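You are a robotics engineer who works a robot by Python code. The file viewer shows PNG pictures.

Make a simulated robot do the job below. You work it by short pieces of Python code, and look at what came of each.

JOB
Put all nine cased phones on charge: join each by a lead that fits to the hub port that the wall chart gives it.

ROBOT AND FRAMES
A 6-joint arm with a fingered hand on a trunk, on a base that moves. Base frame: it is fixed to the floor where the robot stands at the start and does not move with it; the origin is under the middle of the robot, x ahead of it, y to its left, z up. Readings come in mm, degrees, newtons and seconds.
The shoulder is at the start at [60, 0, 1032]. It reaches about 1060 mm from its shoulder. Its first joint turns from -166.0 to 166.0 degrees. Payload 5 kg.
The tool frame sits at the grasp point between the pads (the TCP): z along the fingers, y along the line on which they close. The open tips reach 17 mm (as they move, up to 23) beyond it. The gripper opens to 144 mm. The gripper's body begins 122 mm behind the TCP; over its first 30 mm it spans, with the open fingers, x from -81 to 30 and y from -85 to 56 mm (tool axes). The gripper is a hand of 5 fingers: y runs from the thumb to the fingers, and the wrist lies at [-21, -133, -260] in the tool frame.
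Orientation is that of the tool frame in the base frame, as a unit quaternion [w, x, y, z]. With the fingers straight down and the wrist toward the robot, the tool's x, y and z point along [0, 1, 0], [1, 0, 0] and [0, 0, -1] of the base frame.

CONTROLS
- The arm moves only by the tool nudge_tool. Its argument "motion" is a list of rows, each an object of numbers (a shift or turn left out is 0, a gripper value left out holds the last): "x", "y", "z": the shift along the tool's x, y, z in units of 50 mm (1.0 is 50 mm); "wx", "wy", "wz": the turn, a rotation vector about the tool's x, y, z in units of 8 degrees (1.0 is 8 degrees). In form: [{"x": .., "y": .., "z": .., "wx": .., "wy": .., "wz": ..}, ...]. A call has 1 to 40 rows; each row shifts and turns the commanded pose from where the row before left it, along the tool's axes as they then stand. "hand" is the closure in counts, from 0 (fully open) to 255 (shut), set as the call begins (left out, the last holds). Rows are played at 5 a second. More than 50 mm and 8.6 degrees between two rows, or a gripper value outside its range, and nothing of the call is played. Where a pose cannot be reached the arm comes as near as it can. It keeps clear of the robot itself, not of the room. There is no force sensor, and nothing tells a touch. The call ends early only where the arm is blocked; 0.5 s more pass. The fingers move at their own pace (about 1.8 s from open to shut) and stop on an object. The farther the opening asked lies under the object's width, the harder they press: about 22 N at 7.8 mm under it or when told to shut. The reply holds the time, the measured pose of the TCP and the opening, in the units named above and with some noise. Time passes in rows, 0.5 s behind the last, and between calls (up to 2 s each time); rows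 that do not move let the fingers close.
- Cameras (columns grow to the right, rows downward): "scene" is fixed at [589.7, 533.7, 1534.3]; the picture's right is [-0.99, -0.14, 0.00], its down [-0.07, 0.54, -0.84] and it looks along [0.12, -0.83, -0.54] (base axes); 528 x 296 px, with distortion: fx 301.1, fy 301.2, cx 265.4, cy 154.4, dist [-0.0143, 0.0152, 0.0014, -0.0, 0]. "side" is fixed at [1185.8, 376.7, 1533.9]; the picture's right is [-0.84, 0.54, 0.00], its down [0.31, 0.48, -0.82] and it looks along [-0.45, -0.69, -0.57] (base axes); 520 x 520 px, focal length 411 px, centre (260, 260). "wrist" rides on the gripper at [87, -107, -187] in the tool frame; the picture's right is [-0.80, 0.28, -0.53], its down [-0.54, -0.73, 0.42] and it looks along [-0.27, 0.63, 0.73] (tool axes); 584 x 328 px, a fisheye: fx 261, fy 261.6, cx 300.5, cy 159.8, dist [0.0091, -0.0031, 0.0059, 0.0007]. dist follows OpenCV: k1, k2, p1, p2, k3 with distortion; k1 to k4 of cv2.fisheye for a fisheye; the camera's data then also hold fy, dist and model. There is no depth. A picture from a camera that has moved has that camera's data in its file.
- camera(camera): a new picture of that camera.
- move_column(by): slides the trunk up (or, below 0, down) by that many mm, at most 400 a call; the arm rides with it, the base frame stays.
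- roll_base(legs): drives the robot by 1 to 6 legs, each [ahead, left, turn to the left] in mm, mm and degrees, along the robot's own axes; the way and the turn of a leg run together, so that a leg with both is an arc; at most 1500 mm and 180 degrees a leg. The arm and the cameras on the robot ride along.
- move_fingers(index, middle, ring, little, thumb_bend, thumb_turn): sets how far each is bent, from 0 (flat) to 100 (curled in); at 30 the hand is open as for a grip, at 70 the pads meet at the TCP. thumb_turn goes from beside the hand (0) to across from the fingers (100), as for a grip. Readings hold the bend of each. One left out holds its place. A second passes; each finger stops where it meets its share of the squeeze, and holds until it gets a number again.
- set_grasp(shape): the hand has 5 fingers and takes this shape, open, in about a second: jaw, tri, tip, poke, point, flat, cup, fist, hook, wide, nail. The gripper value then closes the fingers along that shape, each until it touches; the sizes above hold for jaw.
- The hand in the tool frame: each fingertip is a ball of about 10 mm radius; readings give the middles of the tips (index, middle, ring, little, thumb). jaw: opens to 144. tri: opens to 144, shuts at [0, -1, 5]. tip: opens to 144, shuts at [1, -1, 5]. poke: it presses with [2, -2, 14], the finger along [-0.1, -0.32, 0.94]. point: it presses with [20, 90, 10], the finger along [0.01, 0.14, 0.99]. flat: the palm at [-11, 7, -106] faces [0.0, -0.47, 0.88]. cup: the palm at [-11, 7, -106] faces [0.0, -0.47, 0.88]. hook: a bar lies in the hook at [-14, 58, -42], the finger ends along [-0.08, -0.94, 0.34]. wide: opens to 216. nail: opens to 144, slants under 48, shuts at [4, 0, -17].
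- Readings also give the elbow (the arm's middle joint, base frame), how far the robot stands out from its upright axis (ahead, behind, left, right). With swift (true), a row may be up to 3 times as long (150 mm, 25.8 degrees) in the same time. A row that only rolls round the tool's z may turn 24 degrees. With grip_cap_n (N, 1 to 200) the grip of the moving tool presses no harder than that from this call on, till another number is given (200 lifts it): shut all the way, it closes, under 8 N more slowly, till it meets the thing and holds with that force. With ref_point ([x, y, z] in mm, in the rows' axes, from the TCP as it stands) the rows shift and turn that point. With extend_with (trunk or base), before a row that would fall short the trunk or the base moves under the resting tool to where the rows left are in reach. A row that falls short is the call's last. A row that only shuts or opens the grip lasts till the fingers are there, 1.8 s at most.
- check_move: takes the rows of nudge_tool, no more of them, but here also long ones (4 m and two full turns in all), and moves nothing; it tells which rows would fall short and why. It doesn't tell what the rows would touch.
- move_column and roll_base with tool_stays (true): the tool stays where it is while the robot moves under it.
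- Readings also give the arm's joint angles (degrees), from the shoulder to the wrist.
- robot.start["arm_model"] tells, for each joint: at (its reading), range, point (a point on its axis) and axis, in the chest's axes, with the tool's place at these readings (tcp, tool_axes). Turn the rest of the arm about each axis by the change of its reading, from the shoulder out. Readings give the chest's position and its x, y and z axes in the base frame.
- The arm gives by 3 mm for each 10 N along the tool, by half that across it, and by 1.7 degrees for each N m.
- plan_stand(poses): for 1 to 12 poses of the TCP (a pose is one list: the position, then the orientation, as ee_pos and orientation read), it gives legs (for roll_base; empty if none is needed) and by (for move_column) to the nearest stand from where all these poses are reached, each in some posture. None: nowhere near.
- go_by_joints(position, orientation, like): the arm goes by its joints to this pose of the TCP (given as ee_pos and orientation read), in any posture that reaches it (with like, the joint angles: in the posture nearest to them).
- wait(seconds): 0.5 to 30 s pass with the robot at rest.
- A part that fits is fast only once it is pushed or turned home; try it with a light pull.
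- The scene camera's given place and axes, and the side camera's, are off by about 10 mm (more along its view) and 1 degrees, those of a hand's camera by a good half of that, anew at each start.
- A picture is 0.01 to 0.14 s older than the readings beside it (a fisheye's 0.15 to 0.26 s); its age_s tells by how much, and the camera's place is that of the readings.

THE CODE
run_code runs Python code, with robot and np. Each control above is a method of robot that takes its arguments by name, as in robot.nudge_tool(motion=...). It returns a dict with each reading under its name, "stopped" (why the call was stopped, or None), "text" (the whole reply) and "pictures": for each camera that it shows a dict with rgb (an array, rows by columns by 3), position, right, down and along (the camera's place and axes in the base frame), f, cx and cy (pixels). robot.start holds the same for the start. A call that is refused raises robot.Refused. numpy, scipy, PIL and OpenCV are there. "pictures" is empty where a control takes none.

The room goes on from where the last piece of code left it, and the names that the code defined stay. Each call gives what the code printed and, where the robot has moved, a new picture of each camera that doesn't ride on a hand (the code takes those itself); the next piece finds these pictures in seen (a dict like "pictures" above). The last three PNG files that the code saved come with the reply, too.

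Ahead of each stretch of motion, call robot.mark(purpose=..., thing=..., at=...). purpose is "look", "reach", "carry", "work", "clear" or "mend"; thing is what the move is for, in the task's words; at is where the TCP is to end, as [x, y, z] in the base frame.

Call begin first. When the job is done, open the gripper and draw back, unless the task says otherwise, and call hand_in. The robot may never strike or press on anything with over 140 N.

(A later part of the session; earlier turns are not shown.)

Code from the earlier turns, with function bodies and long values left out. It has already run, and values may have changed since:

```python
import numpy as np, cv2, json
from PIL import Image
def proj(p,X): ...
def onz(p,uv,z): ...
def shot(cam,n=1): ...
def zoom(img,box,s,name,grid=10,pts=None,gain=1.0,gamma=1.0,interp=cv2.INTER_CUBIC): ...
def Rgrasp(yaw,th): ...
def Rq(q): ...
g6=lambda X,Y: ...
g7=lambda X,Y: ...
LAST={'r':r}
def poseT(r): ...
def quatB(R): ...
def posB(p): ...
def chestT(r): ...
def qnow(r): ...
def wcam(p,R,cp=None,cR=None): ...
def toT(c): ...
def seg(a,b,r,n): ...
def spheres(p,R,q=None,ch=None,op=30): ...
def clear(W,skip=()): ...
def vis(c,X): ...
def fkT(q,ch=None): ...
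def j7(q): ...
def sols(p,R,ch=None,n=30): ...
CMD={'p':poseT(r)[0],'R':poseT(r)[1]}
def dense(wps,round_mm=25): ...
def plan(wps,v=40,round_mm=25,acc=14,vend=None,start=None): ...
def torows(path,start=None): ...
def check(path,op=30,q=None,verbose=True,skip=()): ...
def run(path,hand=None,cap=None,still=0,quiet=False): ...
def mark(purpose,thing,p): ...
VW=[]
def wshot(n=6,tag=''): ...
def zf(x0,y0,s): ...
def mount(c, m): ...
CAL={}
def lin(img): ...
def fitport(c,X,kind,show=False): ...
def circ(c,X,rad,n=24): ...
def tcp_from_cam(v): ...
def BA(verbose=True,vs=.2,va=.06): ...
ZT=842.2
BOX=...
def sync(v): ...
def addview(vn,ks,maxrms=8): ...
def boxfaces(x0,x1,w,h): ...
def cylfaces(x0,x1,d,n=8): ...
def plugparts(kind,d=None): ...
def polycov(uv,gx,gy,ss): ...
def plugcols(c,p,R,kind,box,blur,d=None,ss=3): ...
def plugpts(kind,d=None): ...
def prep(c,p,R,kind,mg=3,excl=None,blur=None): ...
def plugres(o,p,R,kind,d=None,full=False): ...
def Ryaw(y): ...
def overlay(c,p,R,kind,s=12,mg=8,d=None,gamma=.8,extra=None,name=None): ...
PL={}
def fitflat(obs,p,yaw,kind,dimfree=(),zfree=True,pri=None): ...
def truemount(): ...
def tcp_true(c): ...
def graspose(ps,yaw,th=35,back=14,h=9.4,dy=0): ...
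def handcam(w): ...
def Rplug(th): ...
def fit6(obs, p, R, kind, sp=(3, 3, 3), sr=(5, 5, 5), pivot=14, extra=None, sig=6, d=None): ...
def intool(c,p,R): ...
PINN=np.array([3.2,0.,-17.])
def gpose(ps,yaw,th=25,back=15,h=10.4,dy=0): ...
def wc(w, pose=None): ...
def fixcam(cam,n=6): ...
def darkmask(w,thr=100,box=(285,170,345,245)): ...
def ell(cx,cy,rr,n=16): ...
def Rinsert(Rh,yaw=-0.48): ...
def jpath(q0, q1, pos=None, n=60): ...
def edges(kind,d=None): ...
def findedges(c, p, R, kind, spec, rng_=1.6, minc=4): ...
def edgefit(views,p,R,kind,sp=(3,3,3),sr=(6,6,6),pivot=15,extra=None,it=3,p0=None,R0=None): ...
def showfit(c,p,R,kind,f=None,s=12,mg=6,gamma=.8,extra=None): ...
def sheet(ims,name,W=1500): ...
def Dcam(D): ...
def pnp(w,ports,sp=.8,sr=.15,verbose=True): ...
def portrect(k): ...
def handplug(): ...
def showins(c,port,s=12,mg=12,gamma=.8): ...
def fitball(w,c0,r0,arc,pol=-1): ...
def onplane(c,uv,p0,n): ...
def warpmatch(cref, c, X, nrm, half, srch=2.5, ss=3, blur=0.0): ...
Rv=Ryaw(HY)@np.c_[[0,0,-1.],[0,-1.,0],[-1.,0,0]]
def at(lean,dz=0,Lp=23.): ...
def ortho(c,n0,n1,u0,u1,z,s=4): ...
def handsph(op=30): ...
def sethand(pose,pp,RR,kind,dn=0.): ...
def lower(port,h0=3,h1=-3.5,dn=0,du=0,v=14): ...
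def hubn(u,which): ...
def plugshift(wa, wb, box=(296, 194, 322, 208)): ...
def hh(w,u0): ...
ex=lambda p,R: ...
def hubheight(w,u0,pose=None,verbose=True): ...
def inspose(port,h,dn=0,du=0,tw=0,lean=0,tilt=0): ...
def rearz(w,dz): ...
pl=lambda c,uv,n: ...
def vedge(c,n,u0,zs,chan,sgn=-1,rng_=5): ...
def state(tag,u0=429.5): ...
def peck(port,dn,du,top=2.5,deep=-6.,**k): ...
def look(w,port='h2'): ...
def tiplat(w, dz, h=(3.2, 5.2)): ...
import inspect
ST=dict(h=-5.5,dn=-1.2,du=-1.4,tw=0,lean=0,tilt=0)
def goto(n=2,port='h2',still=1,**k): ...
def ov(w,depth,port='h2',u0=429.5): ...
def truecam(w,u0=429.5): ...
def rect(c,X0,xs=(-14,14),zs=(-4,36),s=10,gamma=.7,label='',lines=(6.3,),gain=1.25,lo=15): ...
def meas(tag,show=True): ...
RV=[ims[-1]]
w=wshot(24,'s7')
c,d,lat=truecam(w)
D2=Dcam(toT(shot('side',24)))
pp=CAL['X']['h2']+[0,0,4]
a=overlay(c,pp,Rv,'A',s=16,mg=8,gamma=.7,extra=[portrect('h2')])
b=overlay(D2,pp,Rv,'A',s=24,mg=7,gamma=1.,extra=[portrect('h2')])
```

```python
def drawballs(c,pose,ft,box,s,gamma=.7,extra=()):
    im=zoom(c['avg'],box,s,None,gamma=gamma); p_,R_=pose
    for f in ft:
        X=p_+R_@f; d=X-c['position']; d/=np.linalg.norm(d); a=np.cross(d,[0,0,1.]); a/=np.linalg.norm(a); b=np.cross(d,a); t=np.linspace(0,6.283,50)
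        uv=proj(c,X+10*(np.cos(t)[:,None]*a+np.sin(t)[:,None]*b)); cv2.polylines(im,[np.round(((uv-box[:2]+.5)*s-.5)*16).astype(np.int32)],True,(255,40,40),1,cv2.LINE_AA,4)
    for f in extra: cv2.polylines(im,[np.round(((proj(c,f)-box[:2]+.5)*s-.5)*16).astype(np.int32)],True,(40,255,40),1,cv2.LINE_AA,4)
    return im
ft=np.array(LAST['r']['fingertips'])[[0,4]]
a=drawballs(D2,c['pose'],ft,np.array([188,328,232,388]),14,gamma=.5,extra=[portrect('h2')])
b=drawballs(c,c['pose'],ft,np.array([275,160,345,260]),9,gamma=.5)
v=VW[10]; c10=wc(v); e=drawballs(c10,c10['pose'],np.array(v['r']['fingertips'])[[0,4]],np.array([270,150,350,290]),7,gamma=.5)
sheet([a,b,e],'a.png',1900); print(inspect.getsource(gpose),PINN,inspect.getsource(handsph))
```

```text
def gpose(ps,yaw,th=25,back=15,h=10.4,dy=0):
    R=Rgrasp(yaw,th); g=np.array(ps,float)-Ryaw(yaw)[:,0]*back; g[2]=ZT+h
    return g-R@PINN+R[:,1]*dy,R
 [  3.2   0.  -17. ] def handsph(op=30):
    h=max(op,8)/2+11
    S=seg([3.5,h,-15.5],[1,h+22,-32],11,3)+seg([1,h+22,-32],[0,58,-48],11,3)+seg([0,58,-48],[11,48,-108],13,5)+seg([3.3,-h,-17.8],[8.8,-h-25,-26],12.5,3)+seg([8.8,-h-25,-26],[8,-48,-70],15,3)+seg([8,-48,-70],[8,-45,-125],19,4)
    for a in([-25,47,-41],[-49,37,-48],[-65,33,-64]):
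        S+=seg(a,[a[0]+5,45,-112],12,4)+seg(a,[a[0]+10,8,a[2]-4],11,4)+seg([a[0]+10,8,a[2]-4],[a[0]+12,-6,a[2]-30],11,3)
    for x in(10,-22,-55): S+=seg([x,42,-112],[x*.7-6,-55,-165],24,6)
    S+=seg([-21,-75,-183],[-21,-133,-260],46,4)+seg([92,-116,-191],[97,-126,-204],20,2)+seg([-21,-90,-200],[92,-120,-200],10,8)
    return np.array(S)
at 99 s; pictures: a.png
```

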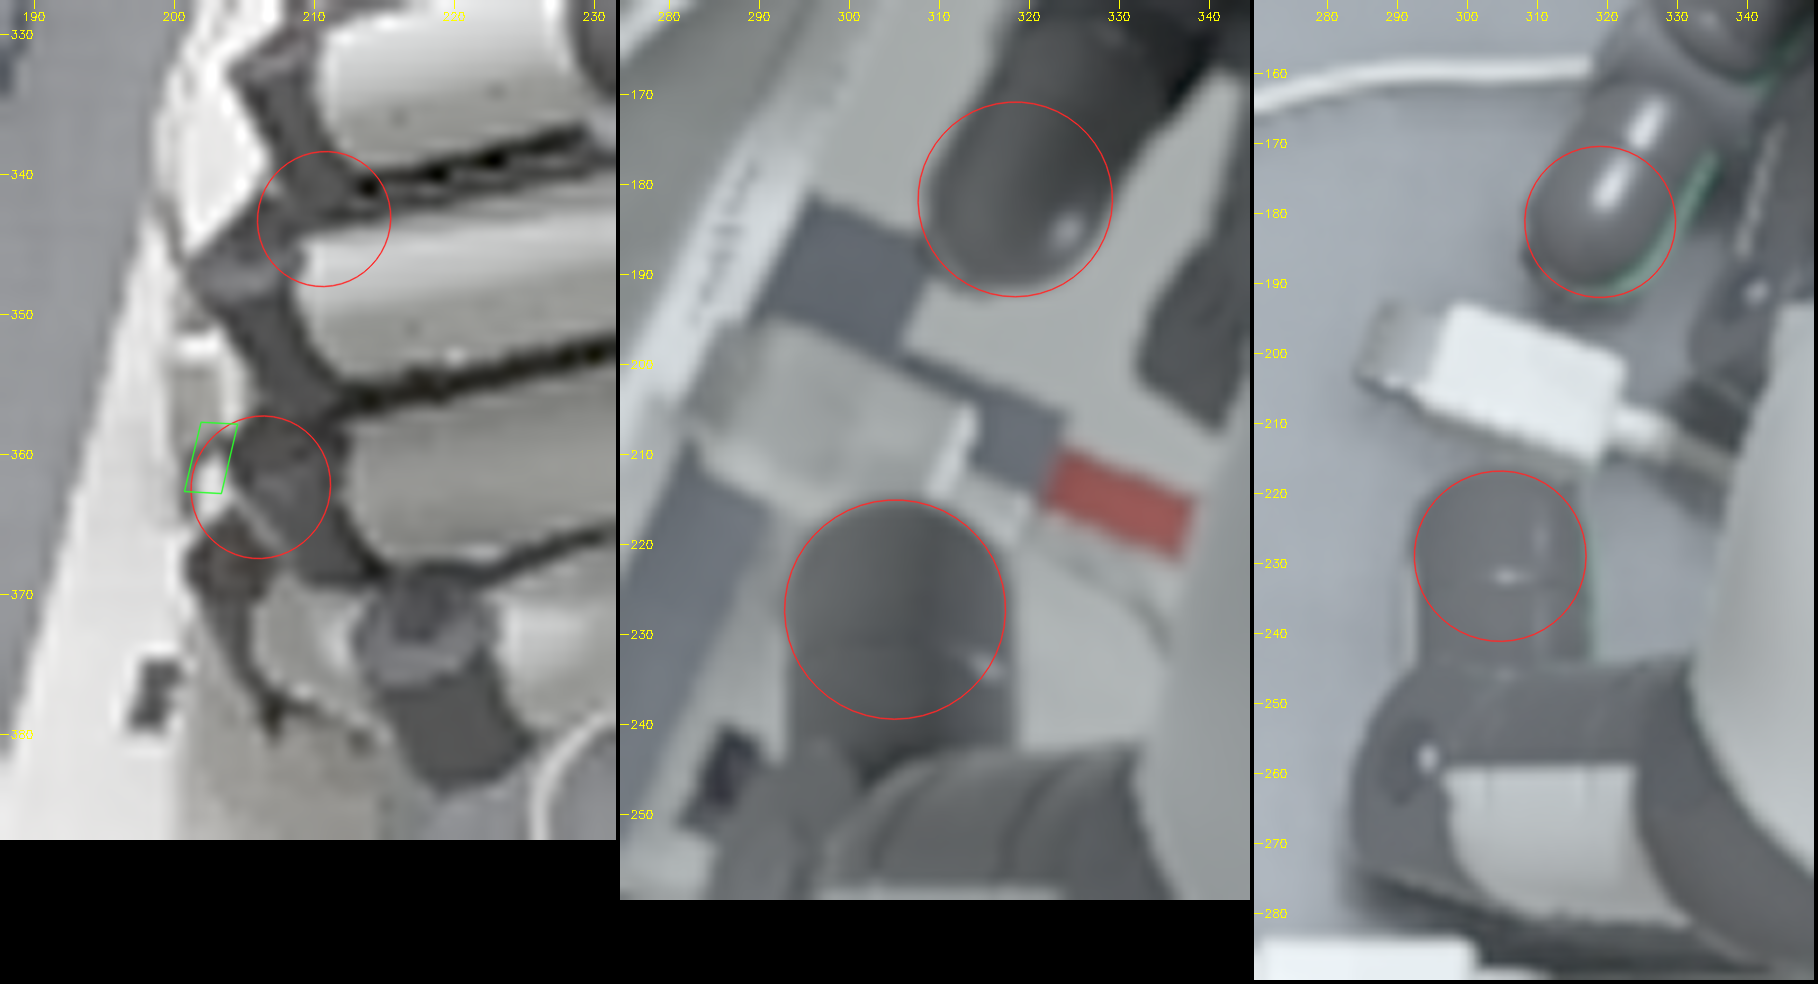

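```python
p0=CMD['p'].copy(); R0=CMD['R'].copy()
g=p0+[11.5,-1.0,-1.5]
mark('work','hub plug in port 2: press it home',g+[0,0,-9])
run(plan([(g,R0)],v=8,acc=6),quiet=True)
run([],hand=255,cap=200,still=2)
def gap(tag,port='h2'):
    w=wshot(16,tag); c,d,lat=truecam(w); print(tag,'arm',d,'F~',round((d-1)/.175),'lat',round(lat,2),'w',LAST['r']['gripper_width'],'read',(poseT(LAST['r'])[0]-CMD['p']).round(1),LAST['r']['fingertips'][0],LAST['r']['fingertips'][4])
    RV.append(rect(c,CAL['X'][port],label='%s %.1f %.1f'%(tag,d,lat),gain=1.5)); sheet(RV[-6:],'a.png',1700); return w
RV=[]; gap('g0')
run([(g+[0.3*k,0,-2*k],R0) for k in(1,2,3)],still=1,quiet=True); w=gap('g1')
```

```text
t 101.6 at [881.24 430.52 890.3 ] err [ 1.37  0.51 -0.25] rot [ 0.12 -0.14 -0.41] w 10.5 tips [4.7, 14.1, -15.7] [3.3, -17.0, -18.1] q [ 21.  22. 125. -23. -45. -46.] cz 1030.5
g0 arm 1.0 F~ 0 lat 0.07 w 10.5 read [ 1.4  0.5 -0.2] [4.7, 14.1, -15.7] [3.3, -17.0, -18.1]
g1 arm 5.95 F~ 28 lat 0.77 w 10.9 read [2.1 2.2 3.9] [4.7, 14.1, -15.7] [2.2, -15.9, -19.5]
at 103 s; pictures: scene, side, a.png
```

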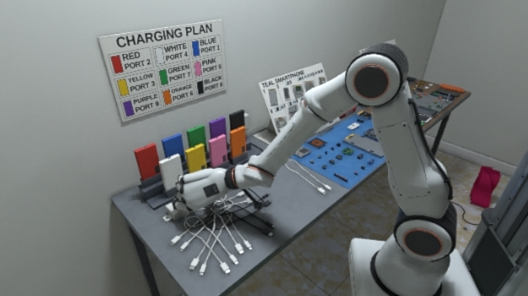

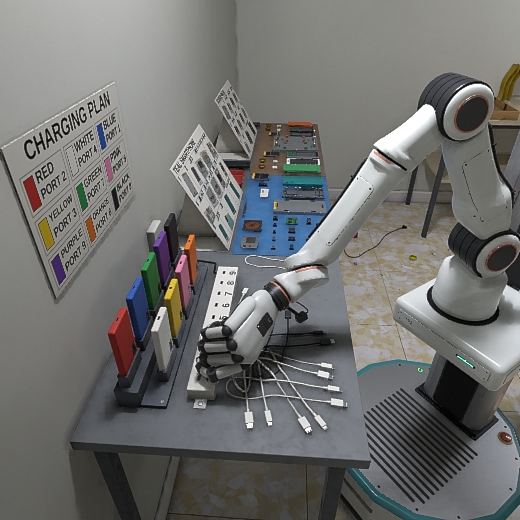

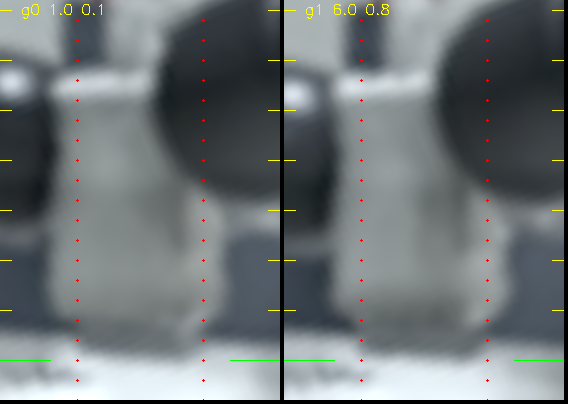

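```python
run([(g+[1.2,-0.3,-8],R0),(g+[1.6,-0.6,-10],R0)],still=1,quiet=True); w=gap('g2')
```

```text
g2 arm 7.7 F~ 38 lat 1.25 w 11.0 read [1.9 2.3 5.2] [4.7, 14.1, -15.7] [2.2, -15.9, -19.5]
at 103 s; pictures: scene, side, a.png
```

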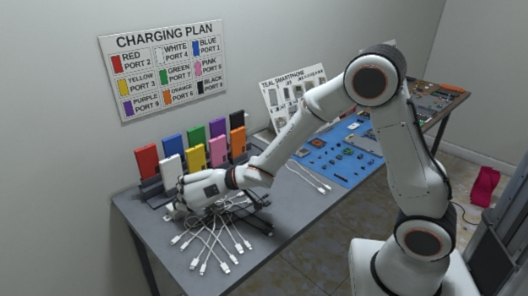

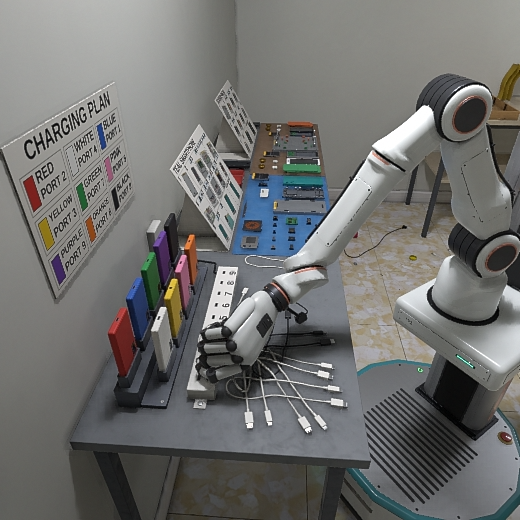

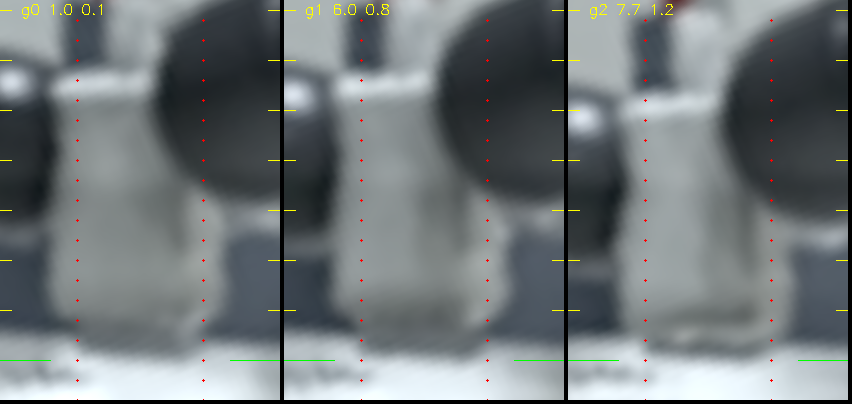

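```python
run([(g+[1.9,-0.8,-12],R0),(g+[2.1,-1.0,-13.5],R0)],still=1,quiet=True); w=gap('g3')
c,d,lat=truecam(w); D2=Dcam(toT(shot('side',24)))
pp=CAL['X']['h2']+[0,0,0.5]
a=overlay(c,pp,Rv,'A',s=16,mg=8,gamma=.7,extra=[portrect('h2')]); b=overlay(D2,pp,Rv,'A',s=24,mg=7,gamma=1.,extra=[portrect('h2')])
sheet([a,b],'b.png',1700)
```

```text
g3 arm 8.5 F~ 43 lat 1.32 w 11.4 read [1.3 1.  7.4] [5.7, 14.4, -17.2] [2.2, -15.9, -19.5]
at 104 s; pictures: scene, side, a.png, b.png
```

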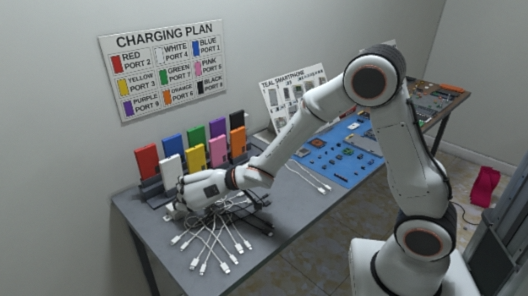

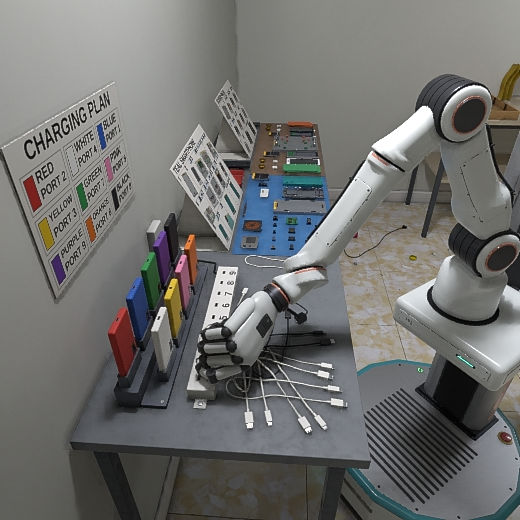

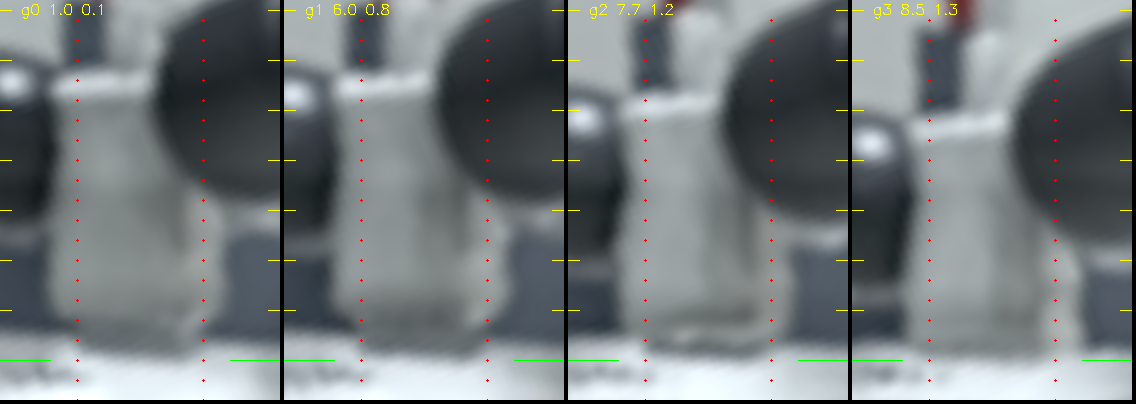

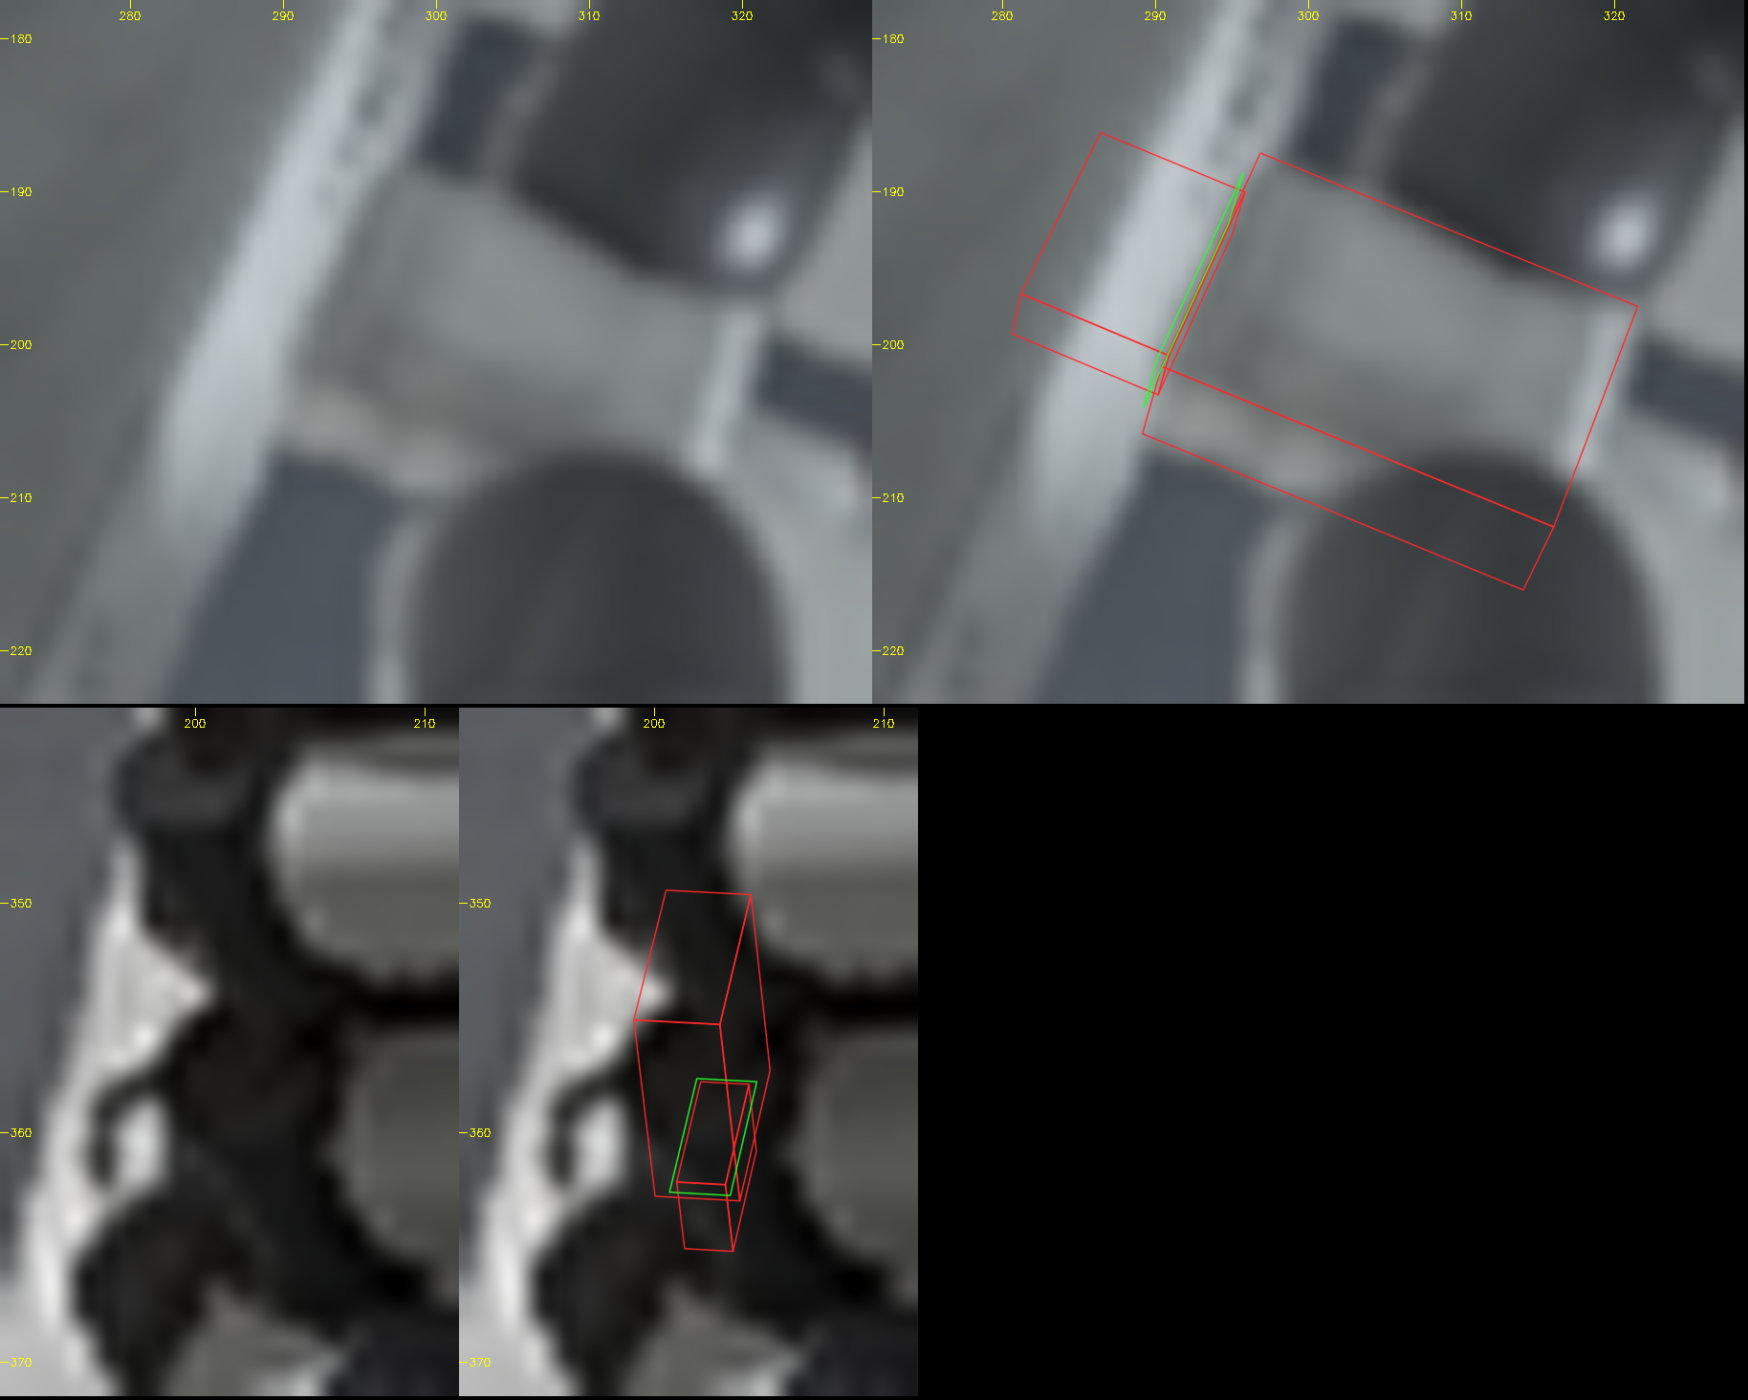

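```python
mark('work','light pull on the hub plug in port 2',g+[0,0,-3])
run([(g+[1.2,-0.5,-9.5],R0),(g+[0.4,0,-5.5],R0),(g+[0,0,-3],R0)],still=0,quiet=True); w=gap('pull')
```

```text
pull arm 0.3 F~ -4 lat -0.8 w 10.2 read [ 3.   0.1 -0.8] [4.9, 14.4, -16.4] [3.4, -17.2, -19.6]
at 105 s; pictures: scene, side, a.png
```

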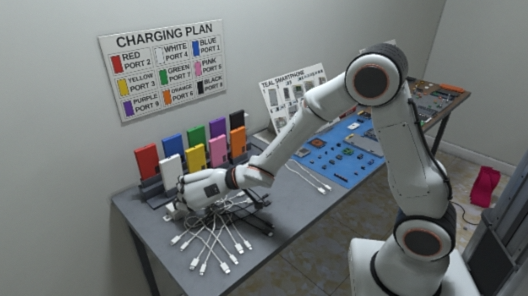

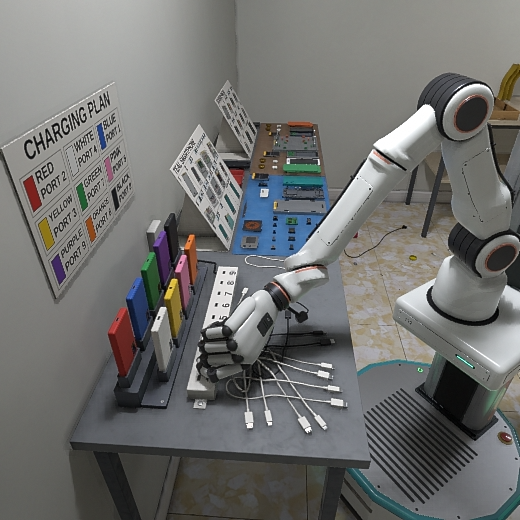

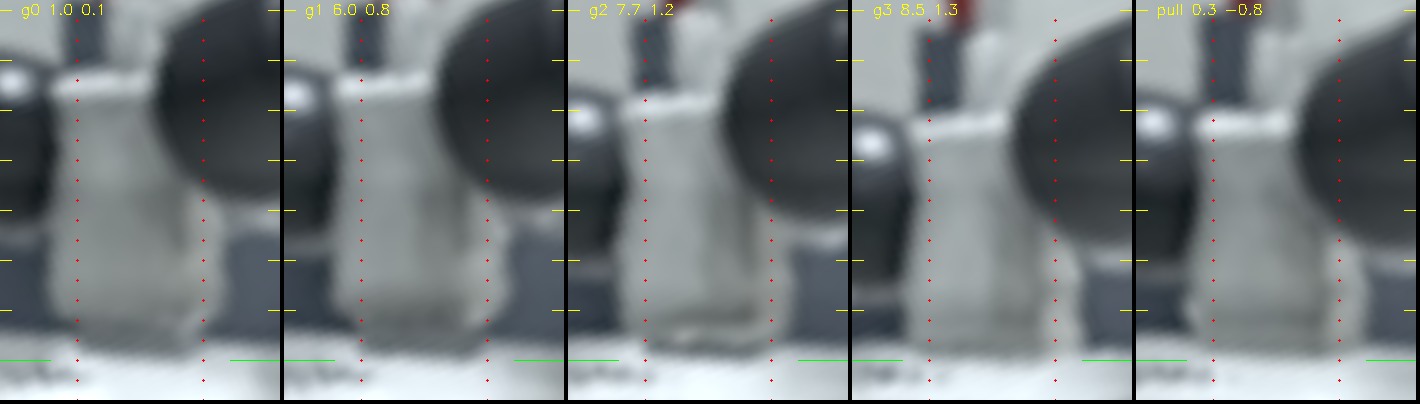

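```python
print(BOX)
D2=Dcam(toT(shot('side',24))); S2=fixcam('scene',24)
zoom(D2['avg'],(200,240,360,440),6,'z1.png',gamma=.8)
zoom(S2['avg'],(140,130,340,290),6,'z2.png',gamma=.8)
```

```text
{'table': ([539, -1400, 790], [1081, 615, 842.2]), 'wall': ([1081, -2000, 0], [1300, 2000, 2500]), 'hub': ([828, 82, 842.2], [886, 504, 872.2]), 'front': ([933, 115, 842.2], [950, 474, 995]), 'back': ([991, 67, 842.2], [1009, 521, 1031]), 'rack': ([924, 55, 842.2], [1026, 535, 890]), 'sign': ([856, -330, 842.2], [1085, -13, 1100]), 'sock': ([1041, -30, 842.2], [1085, 80, 1000]), 'plate': ([897, 55, 842.2], [1026, 535, 851])}
at 105 s; pictures: z1.png, z2.png
```

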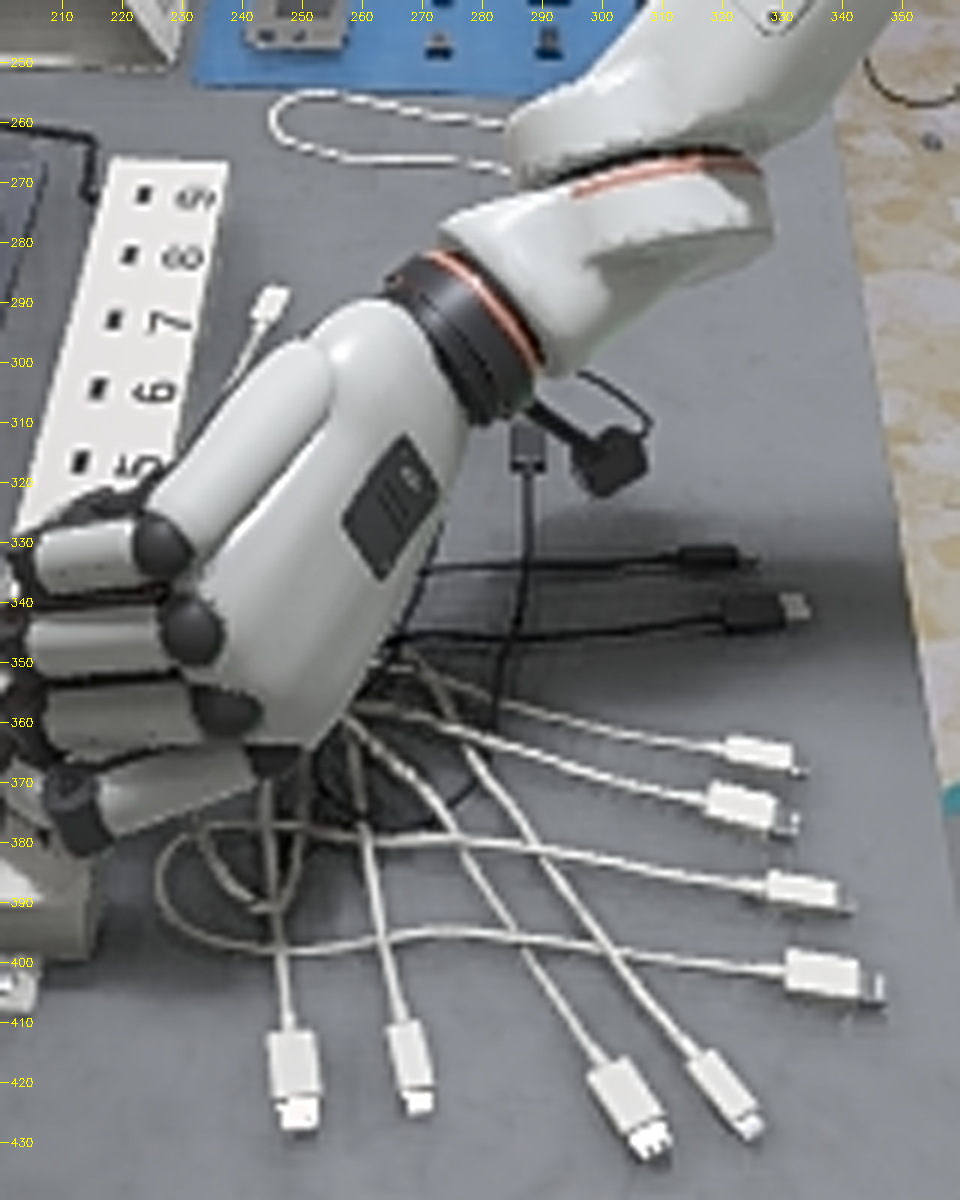

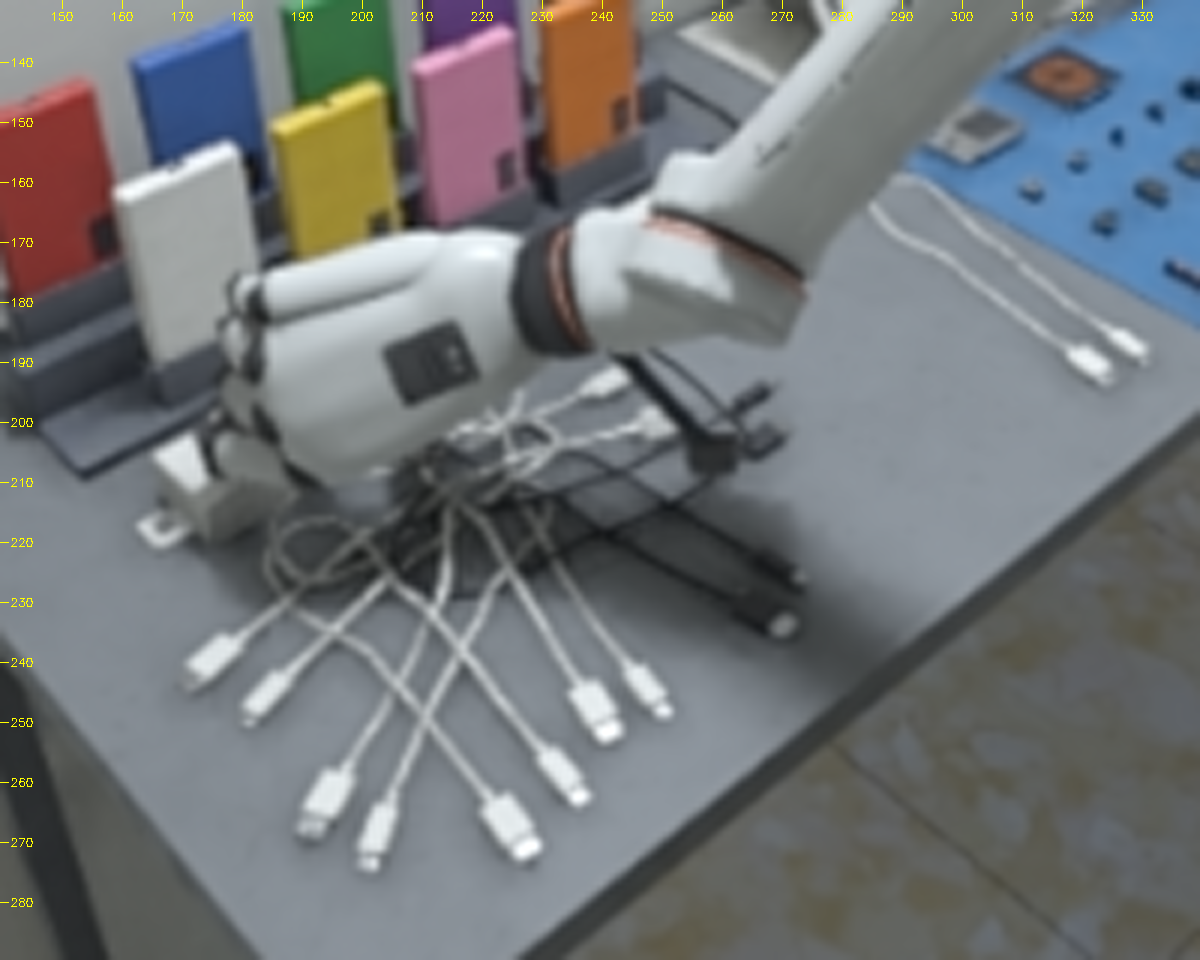

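```python
a=onz(D2,(245.5,287.5),ZT+3.3); b=onz(D2,(243,293.5),ZT+3.3); print(a,b)
a=np.ravel(a); b=np.ravel(b); yw=np.degrees(np.arctan2(*(a-b)[[1,0]])); pp=a-Ryaw(yw)[:,0]*3
for k in range(2): pp,yw,d_,rms=fitflat([prep(D2,pp,Ryaw(yw),'C')],pp,yw,'C',zfree=False); print(pp,yw,rms)
PL['C2']=(pp,yw)
overlay(D2,pp,Ryaw(yw),'C',s=20,mg=10,name='a.png')
print(PL.keys())
for i in (14,15,25): print(VW[i]['cmd'][0])
```

```text
[[801.04 146.13 845.5 ]] [[805.37 171.94 845.5 ]]
[799.08 149.99 845.5 ] -103.35442290223864 13.960473462919204
[799.08 149.99 845.5 ] -103.3544229020943 13.726350125200666
dict_keys(['A2', 'C2', 'A9', 'C9', 'A8', 'C8'])
[816.33 384.23 970.39]
[816.33 384.23 970.39]
[895.64 430.34 884.23]
at 105 s; pictures: a.png
```

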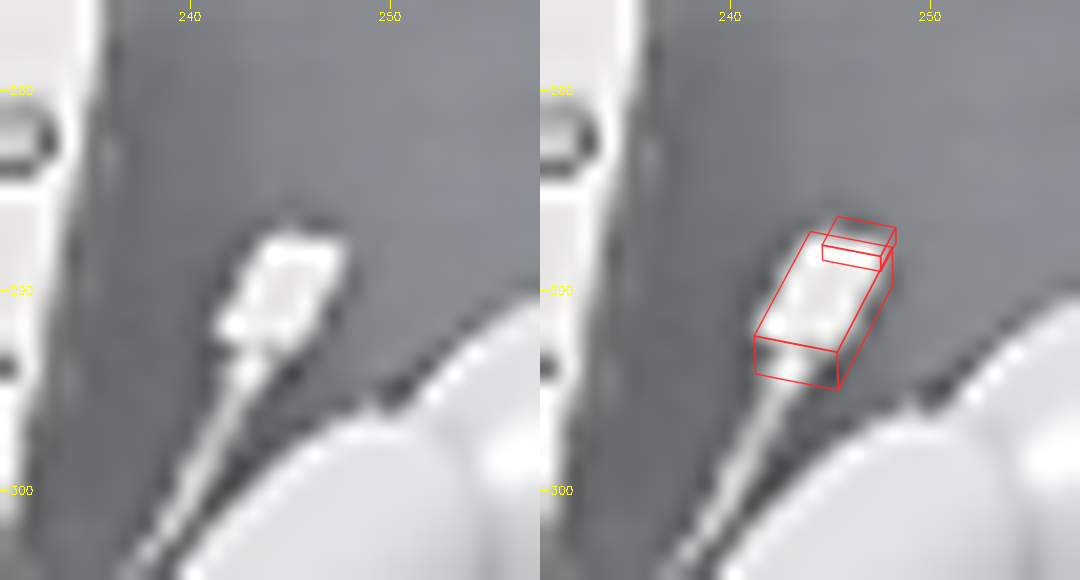

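```python
def bpose(X,yaw,th,pt): R=Rgrasp(yaw,th); return np.array(X,float)-R@np.array(pt,float),R
IDX=np.array([4.3,19,-15.6])
hv=bpose([812,158,ZT+62],182,-35,IDX)
p0,R0=CMD['p'].copy(),CMD['R'].copy()
first=[(p0+[0,0,1.],R0)]*2
wps=[(p0+[-30,0,6],R0),(p0+[-55,-5,90],R0),(np.array([815,330,1010.]),Rgrasp(181,-55)),(hv[0]+[-3,25,70],Rgrasp(182,-38)),hv]
path=plan(wps,v=42,round_mm=18,start=first[-1])
check(first+path,29)
dn_=bpose([815,158,ZT+12.5],182,-35,IDX); check([hv,dn_],18)
print(hv[0])
```

```text
rows 15 ikerr 0.0 qend [  60.   18.  112. -100.  -66.   32.] qmin [  20.   -4.  112. -100.  -67.  -47.] qmax [ 60.  21. 133. -23. -35.  36.] dq [ 7.  7.  5. 20.  6. 21.]
  clear {'table': (29.1, 76, 0), 'hub': (6.8, 0, 0), 'front': (57.9, 11, 0), 'rack': (49.0, 0, 0), 'plate': (40.1, 0, 0)}
rows 2 ikerr 0.0 qend [ 59.  24. 112. -97. -63.  24.] qmin [  59.   18.  112. -100.  -66.   24.] qmax [ 60.  24. 112. -97. -63.  32.] dq [0. 5. 1. 3. 3. 8.]
  clear {'table': (1.9, 0, 1), 'hub': (-0.4, 11, 1), 'plate': (68.8, 11, 1)}
[825.13 139.45 893.89]
at 105 s; pictures: none, as the robot has not moved
```

```python
hv=bpose([811,158,ZT+62],176,-35,IDX)
wps=[(p0+[-30,0,6],R0),(p0+[-58,-5,95],R0),(np.array([812,330,1015.]),Rgrasp(179,-55)),(hv[0]+[-3,25,70],Rgrasp(176,-38)),hv]
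path=plan(wps,v=42,round_mm=16,start=first[-1]); check(first+path,29)
mark('clear','hub plug in port 2',path[3][0]); run(first+path[:4],hand=207,quiet=True)
w=wshot(6,'left h2'); Image.fromarray(cv2.resize(w['rgb'],None,fx=2.4,fy=2.4,interpolation=cv2.INTER_CUBIC)).save('w1.png')
mark('reach','phone plug of the red phone\'s lead',hv[0]); run(plan(wps[1:],v=42,round_mm=16) if CMD['p'][2]<wps[1][0][2]-10 else plan(wps[2:],v=42,round_mm=16),hand=226)
w=wshot(12,'C2high'); Image.fromarray(cv2.resize(w['rgb'],None,fx=2.4,fy=2.4,interpolation=cv2.INTER_CUBIC)).save('w2.png')
D2=Dcam(toT(shot('side',12))); zoom(D2['avg'],(130,200,360,440),5,'z1.png',gamma=.8)
```

```text
rows 16 ikerr 0.0 qend [ 59.  16. 116. -98. -60.  32.] qmin [ 20.  -5. 116. -99. -61. -47.] qmax [ 59.  21. 134. -23. -34.  37.] dq [ 6.  7.  4. 18.  5. 19.]
  clear {'table': (29.1, 76, 0), 'hub': (6.8, 0, 0), 'front': (57.9, 11, 0), 'rack': (49.0, 0, 0), 'plate': (40.1, 0, 0)}
t 110.4 at [821.32 137.7  893.6 ] err [-0.79 -0.48 -0.29] rot [ 0.3  -0.03 -0.43] w 16.6 tips [3.8, 19.9, -16.0] [3.2, -20.6, -18.2] q [ 59.  16. 116. -98. -60.  31.] cz 1031.8
at 110 s; pictures: scene, side, w1.png, w2.png, z1.png
```

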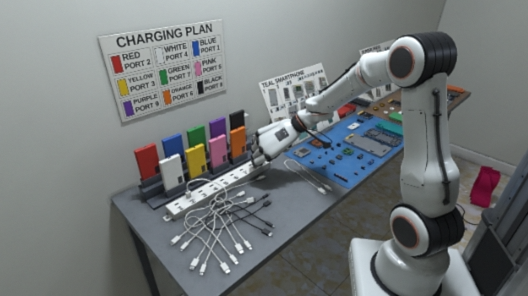

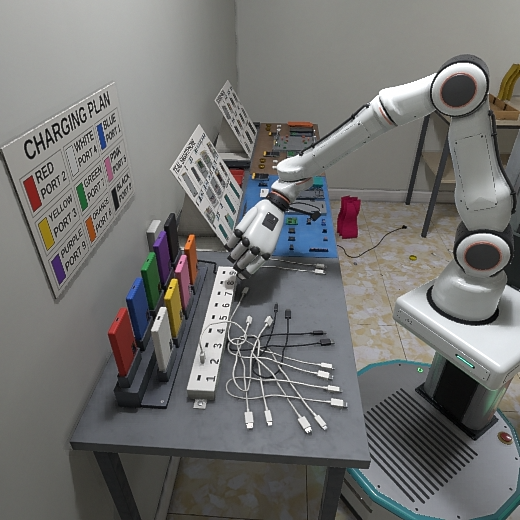

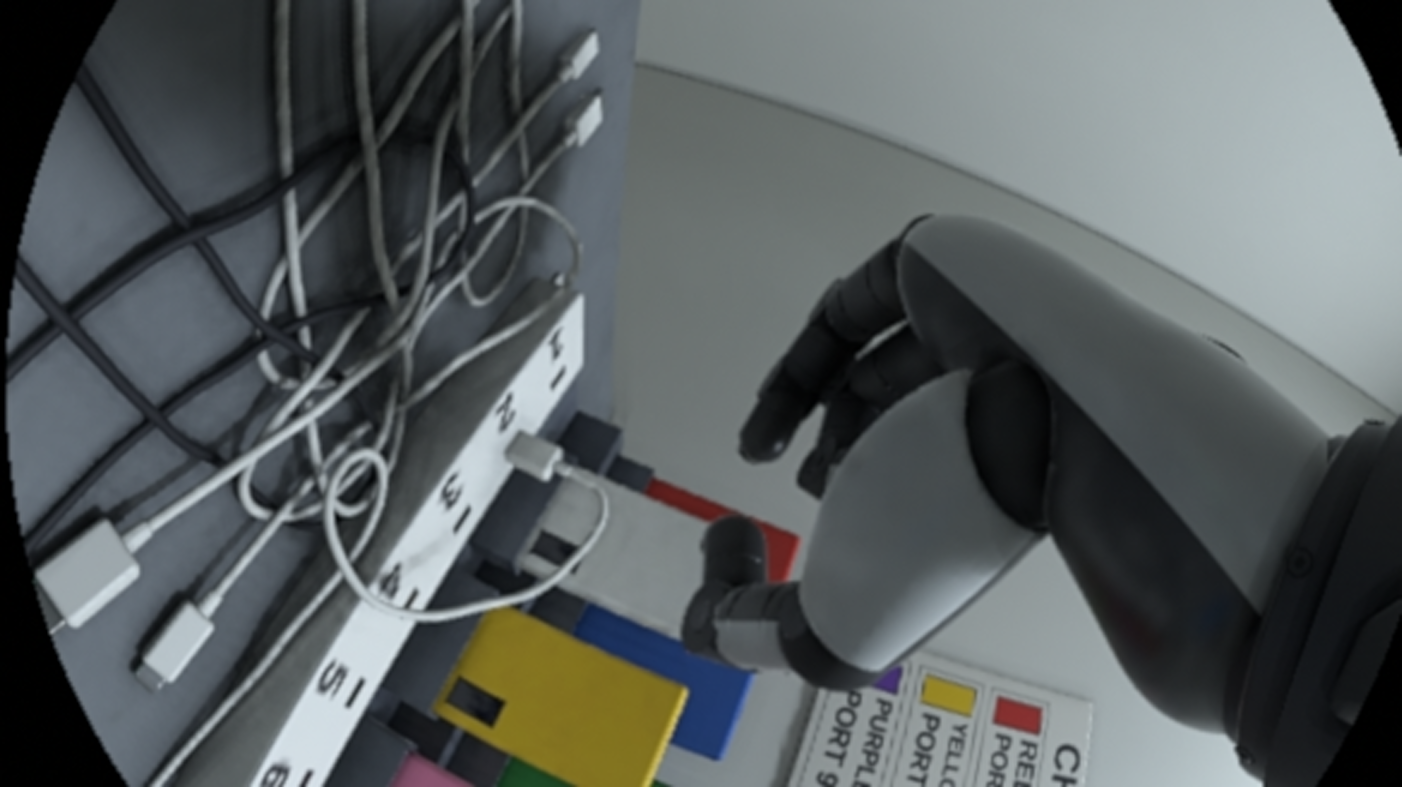

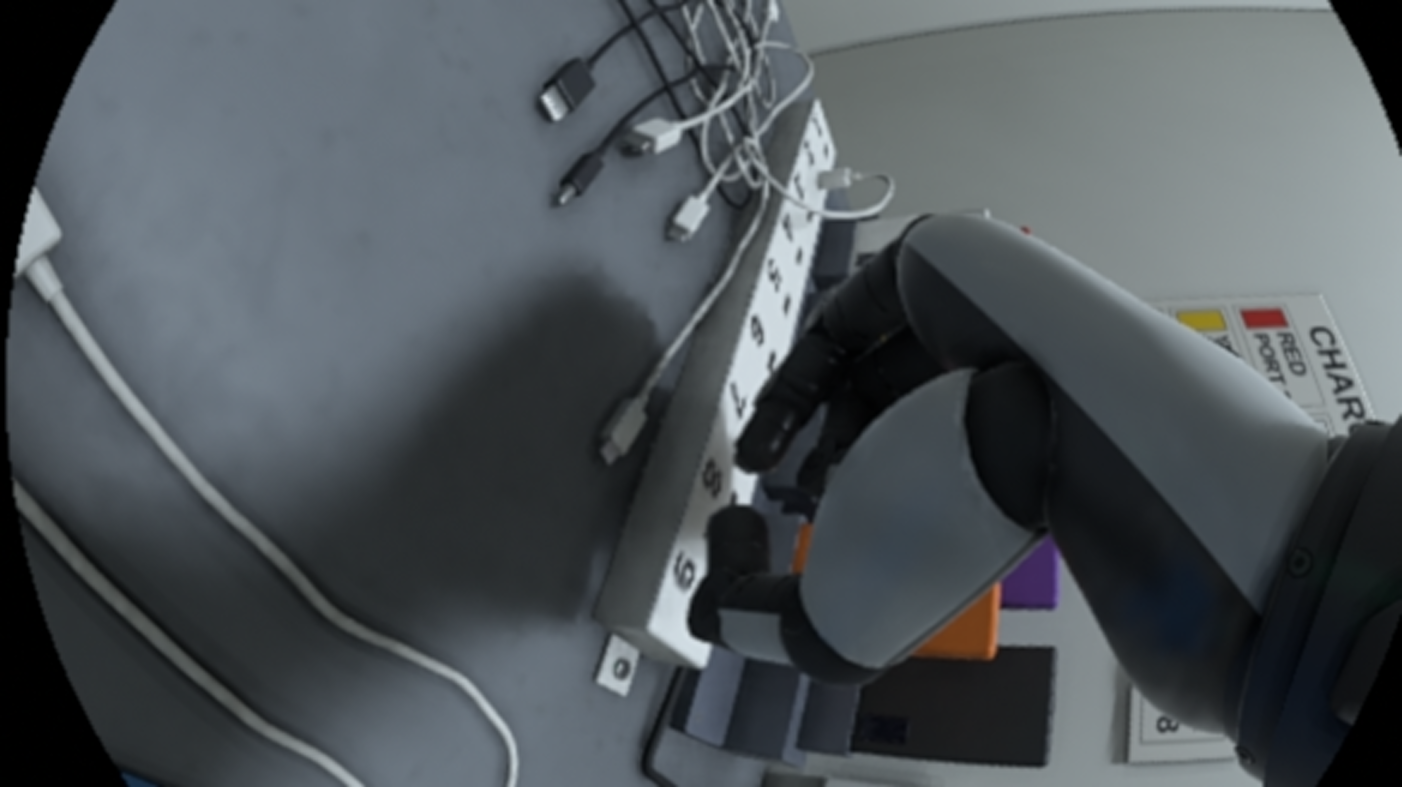

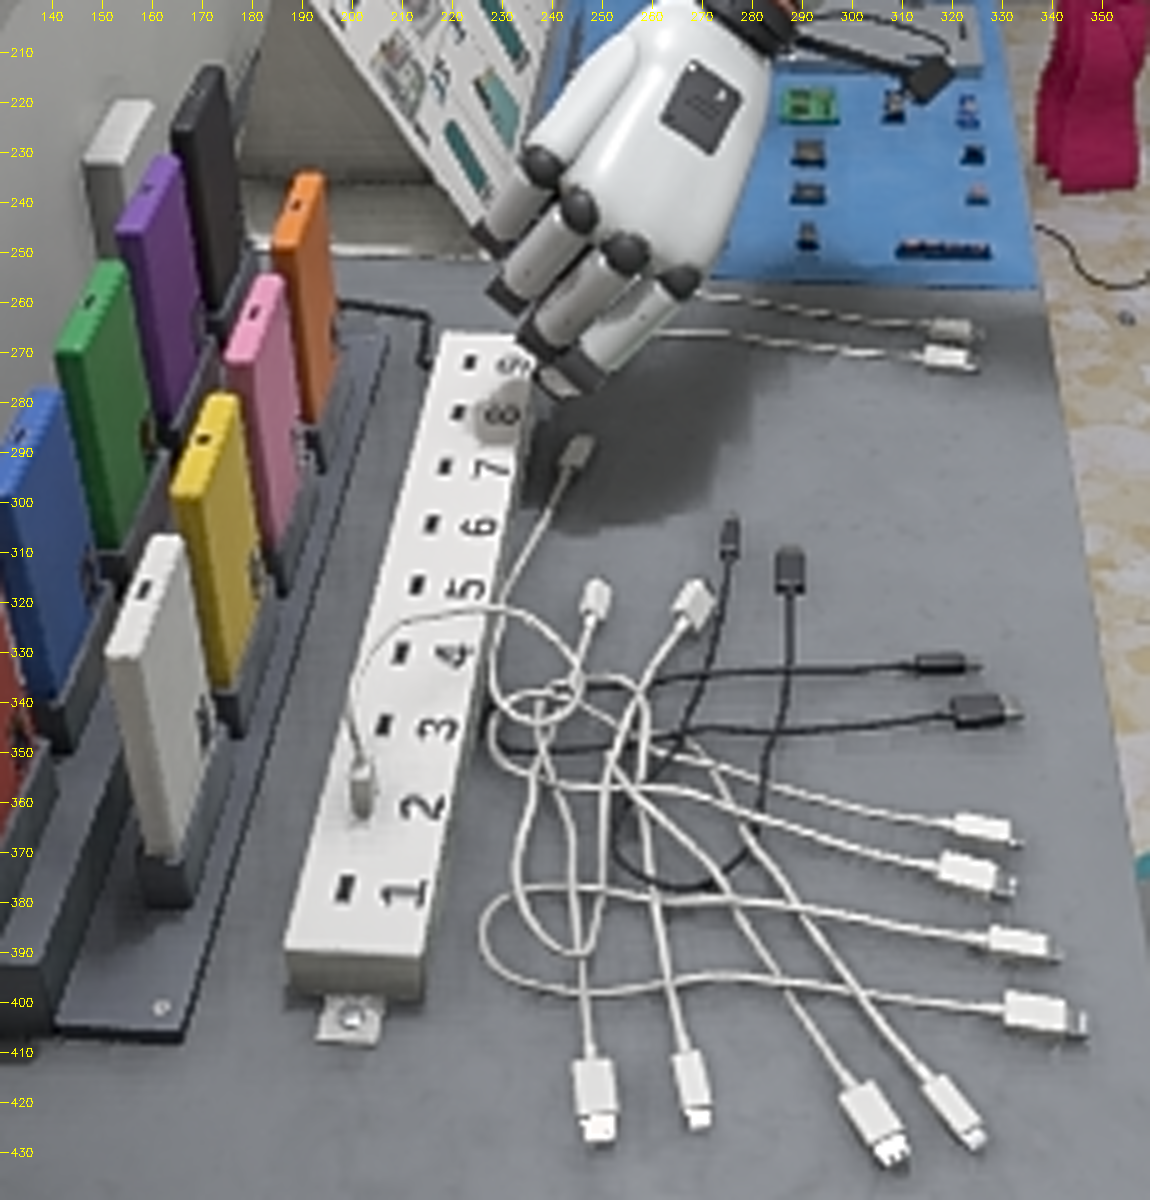

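```python
c=wc(w); pp,yw=PL['C2']
for k in range(2): pp,yw,d_,rms=fitflat([prep(c,pp,Ryaw(yw),'C'),prep(D2,pp,Ryaw(yw),'C')],pp,yw,'C',zfree=True); print(pp,yw,rms)
sheet([overlay(c,pp,Ryaw(yw),'C',s=12,mg=12,gamma=.6),overlay(D2,pp,Ryaw(yw),'C',s=20,mg=8)],'a.png',1700)
```

```text
[799.3  150.65 845.34] -102.87606887004146 4.663217671649492
[799.32 150.7  845.34] -102.81047745860697 4.703181845273965
at 110 s; pictures: a.png
```

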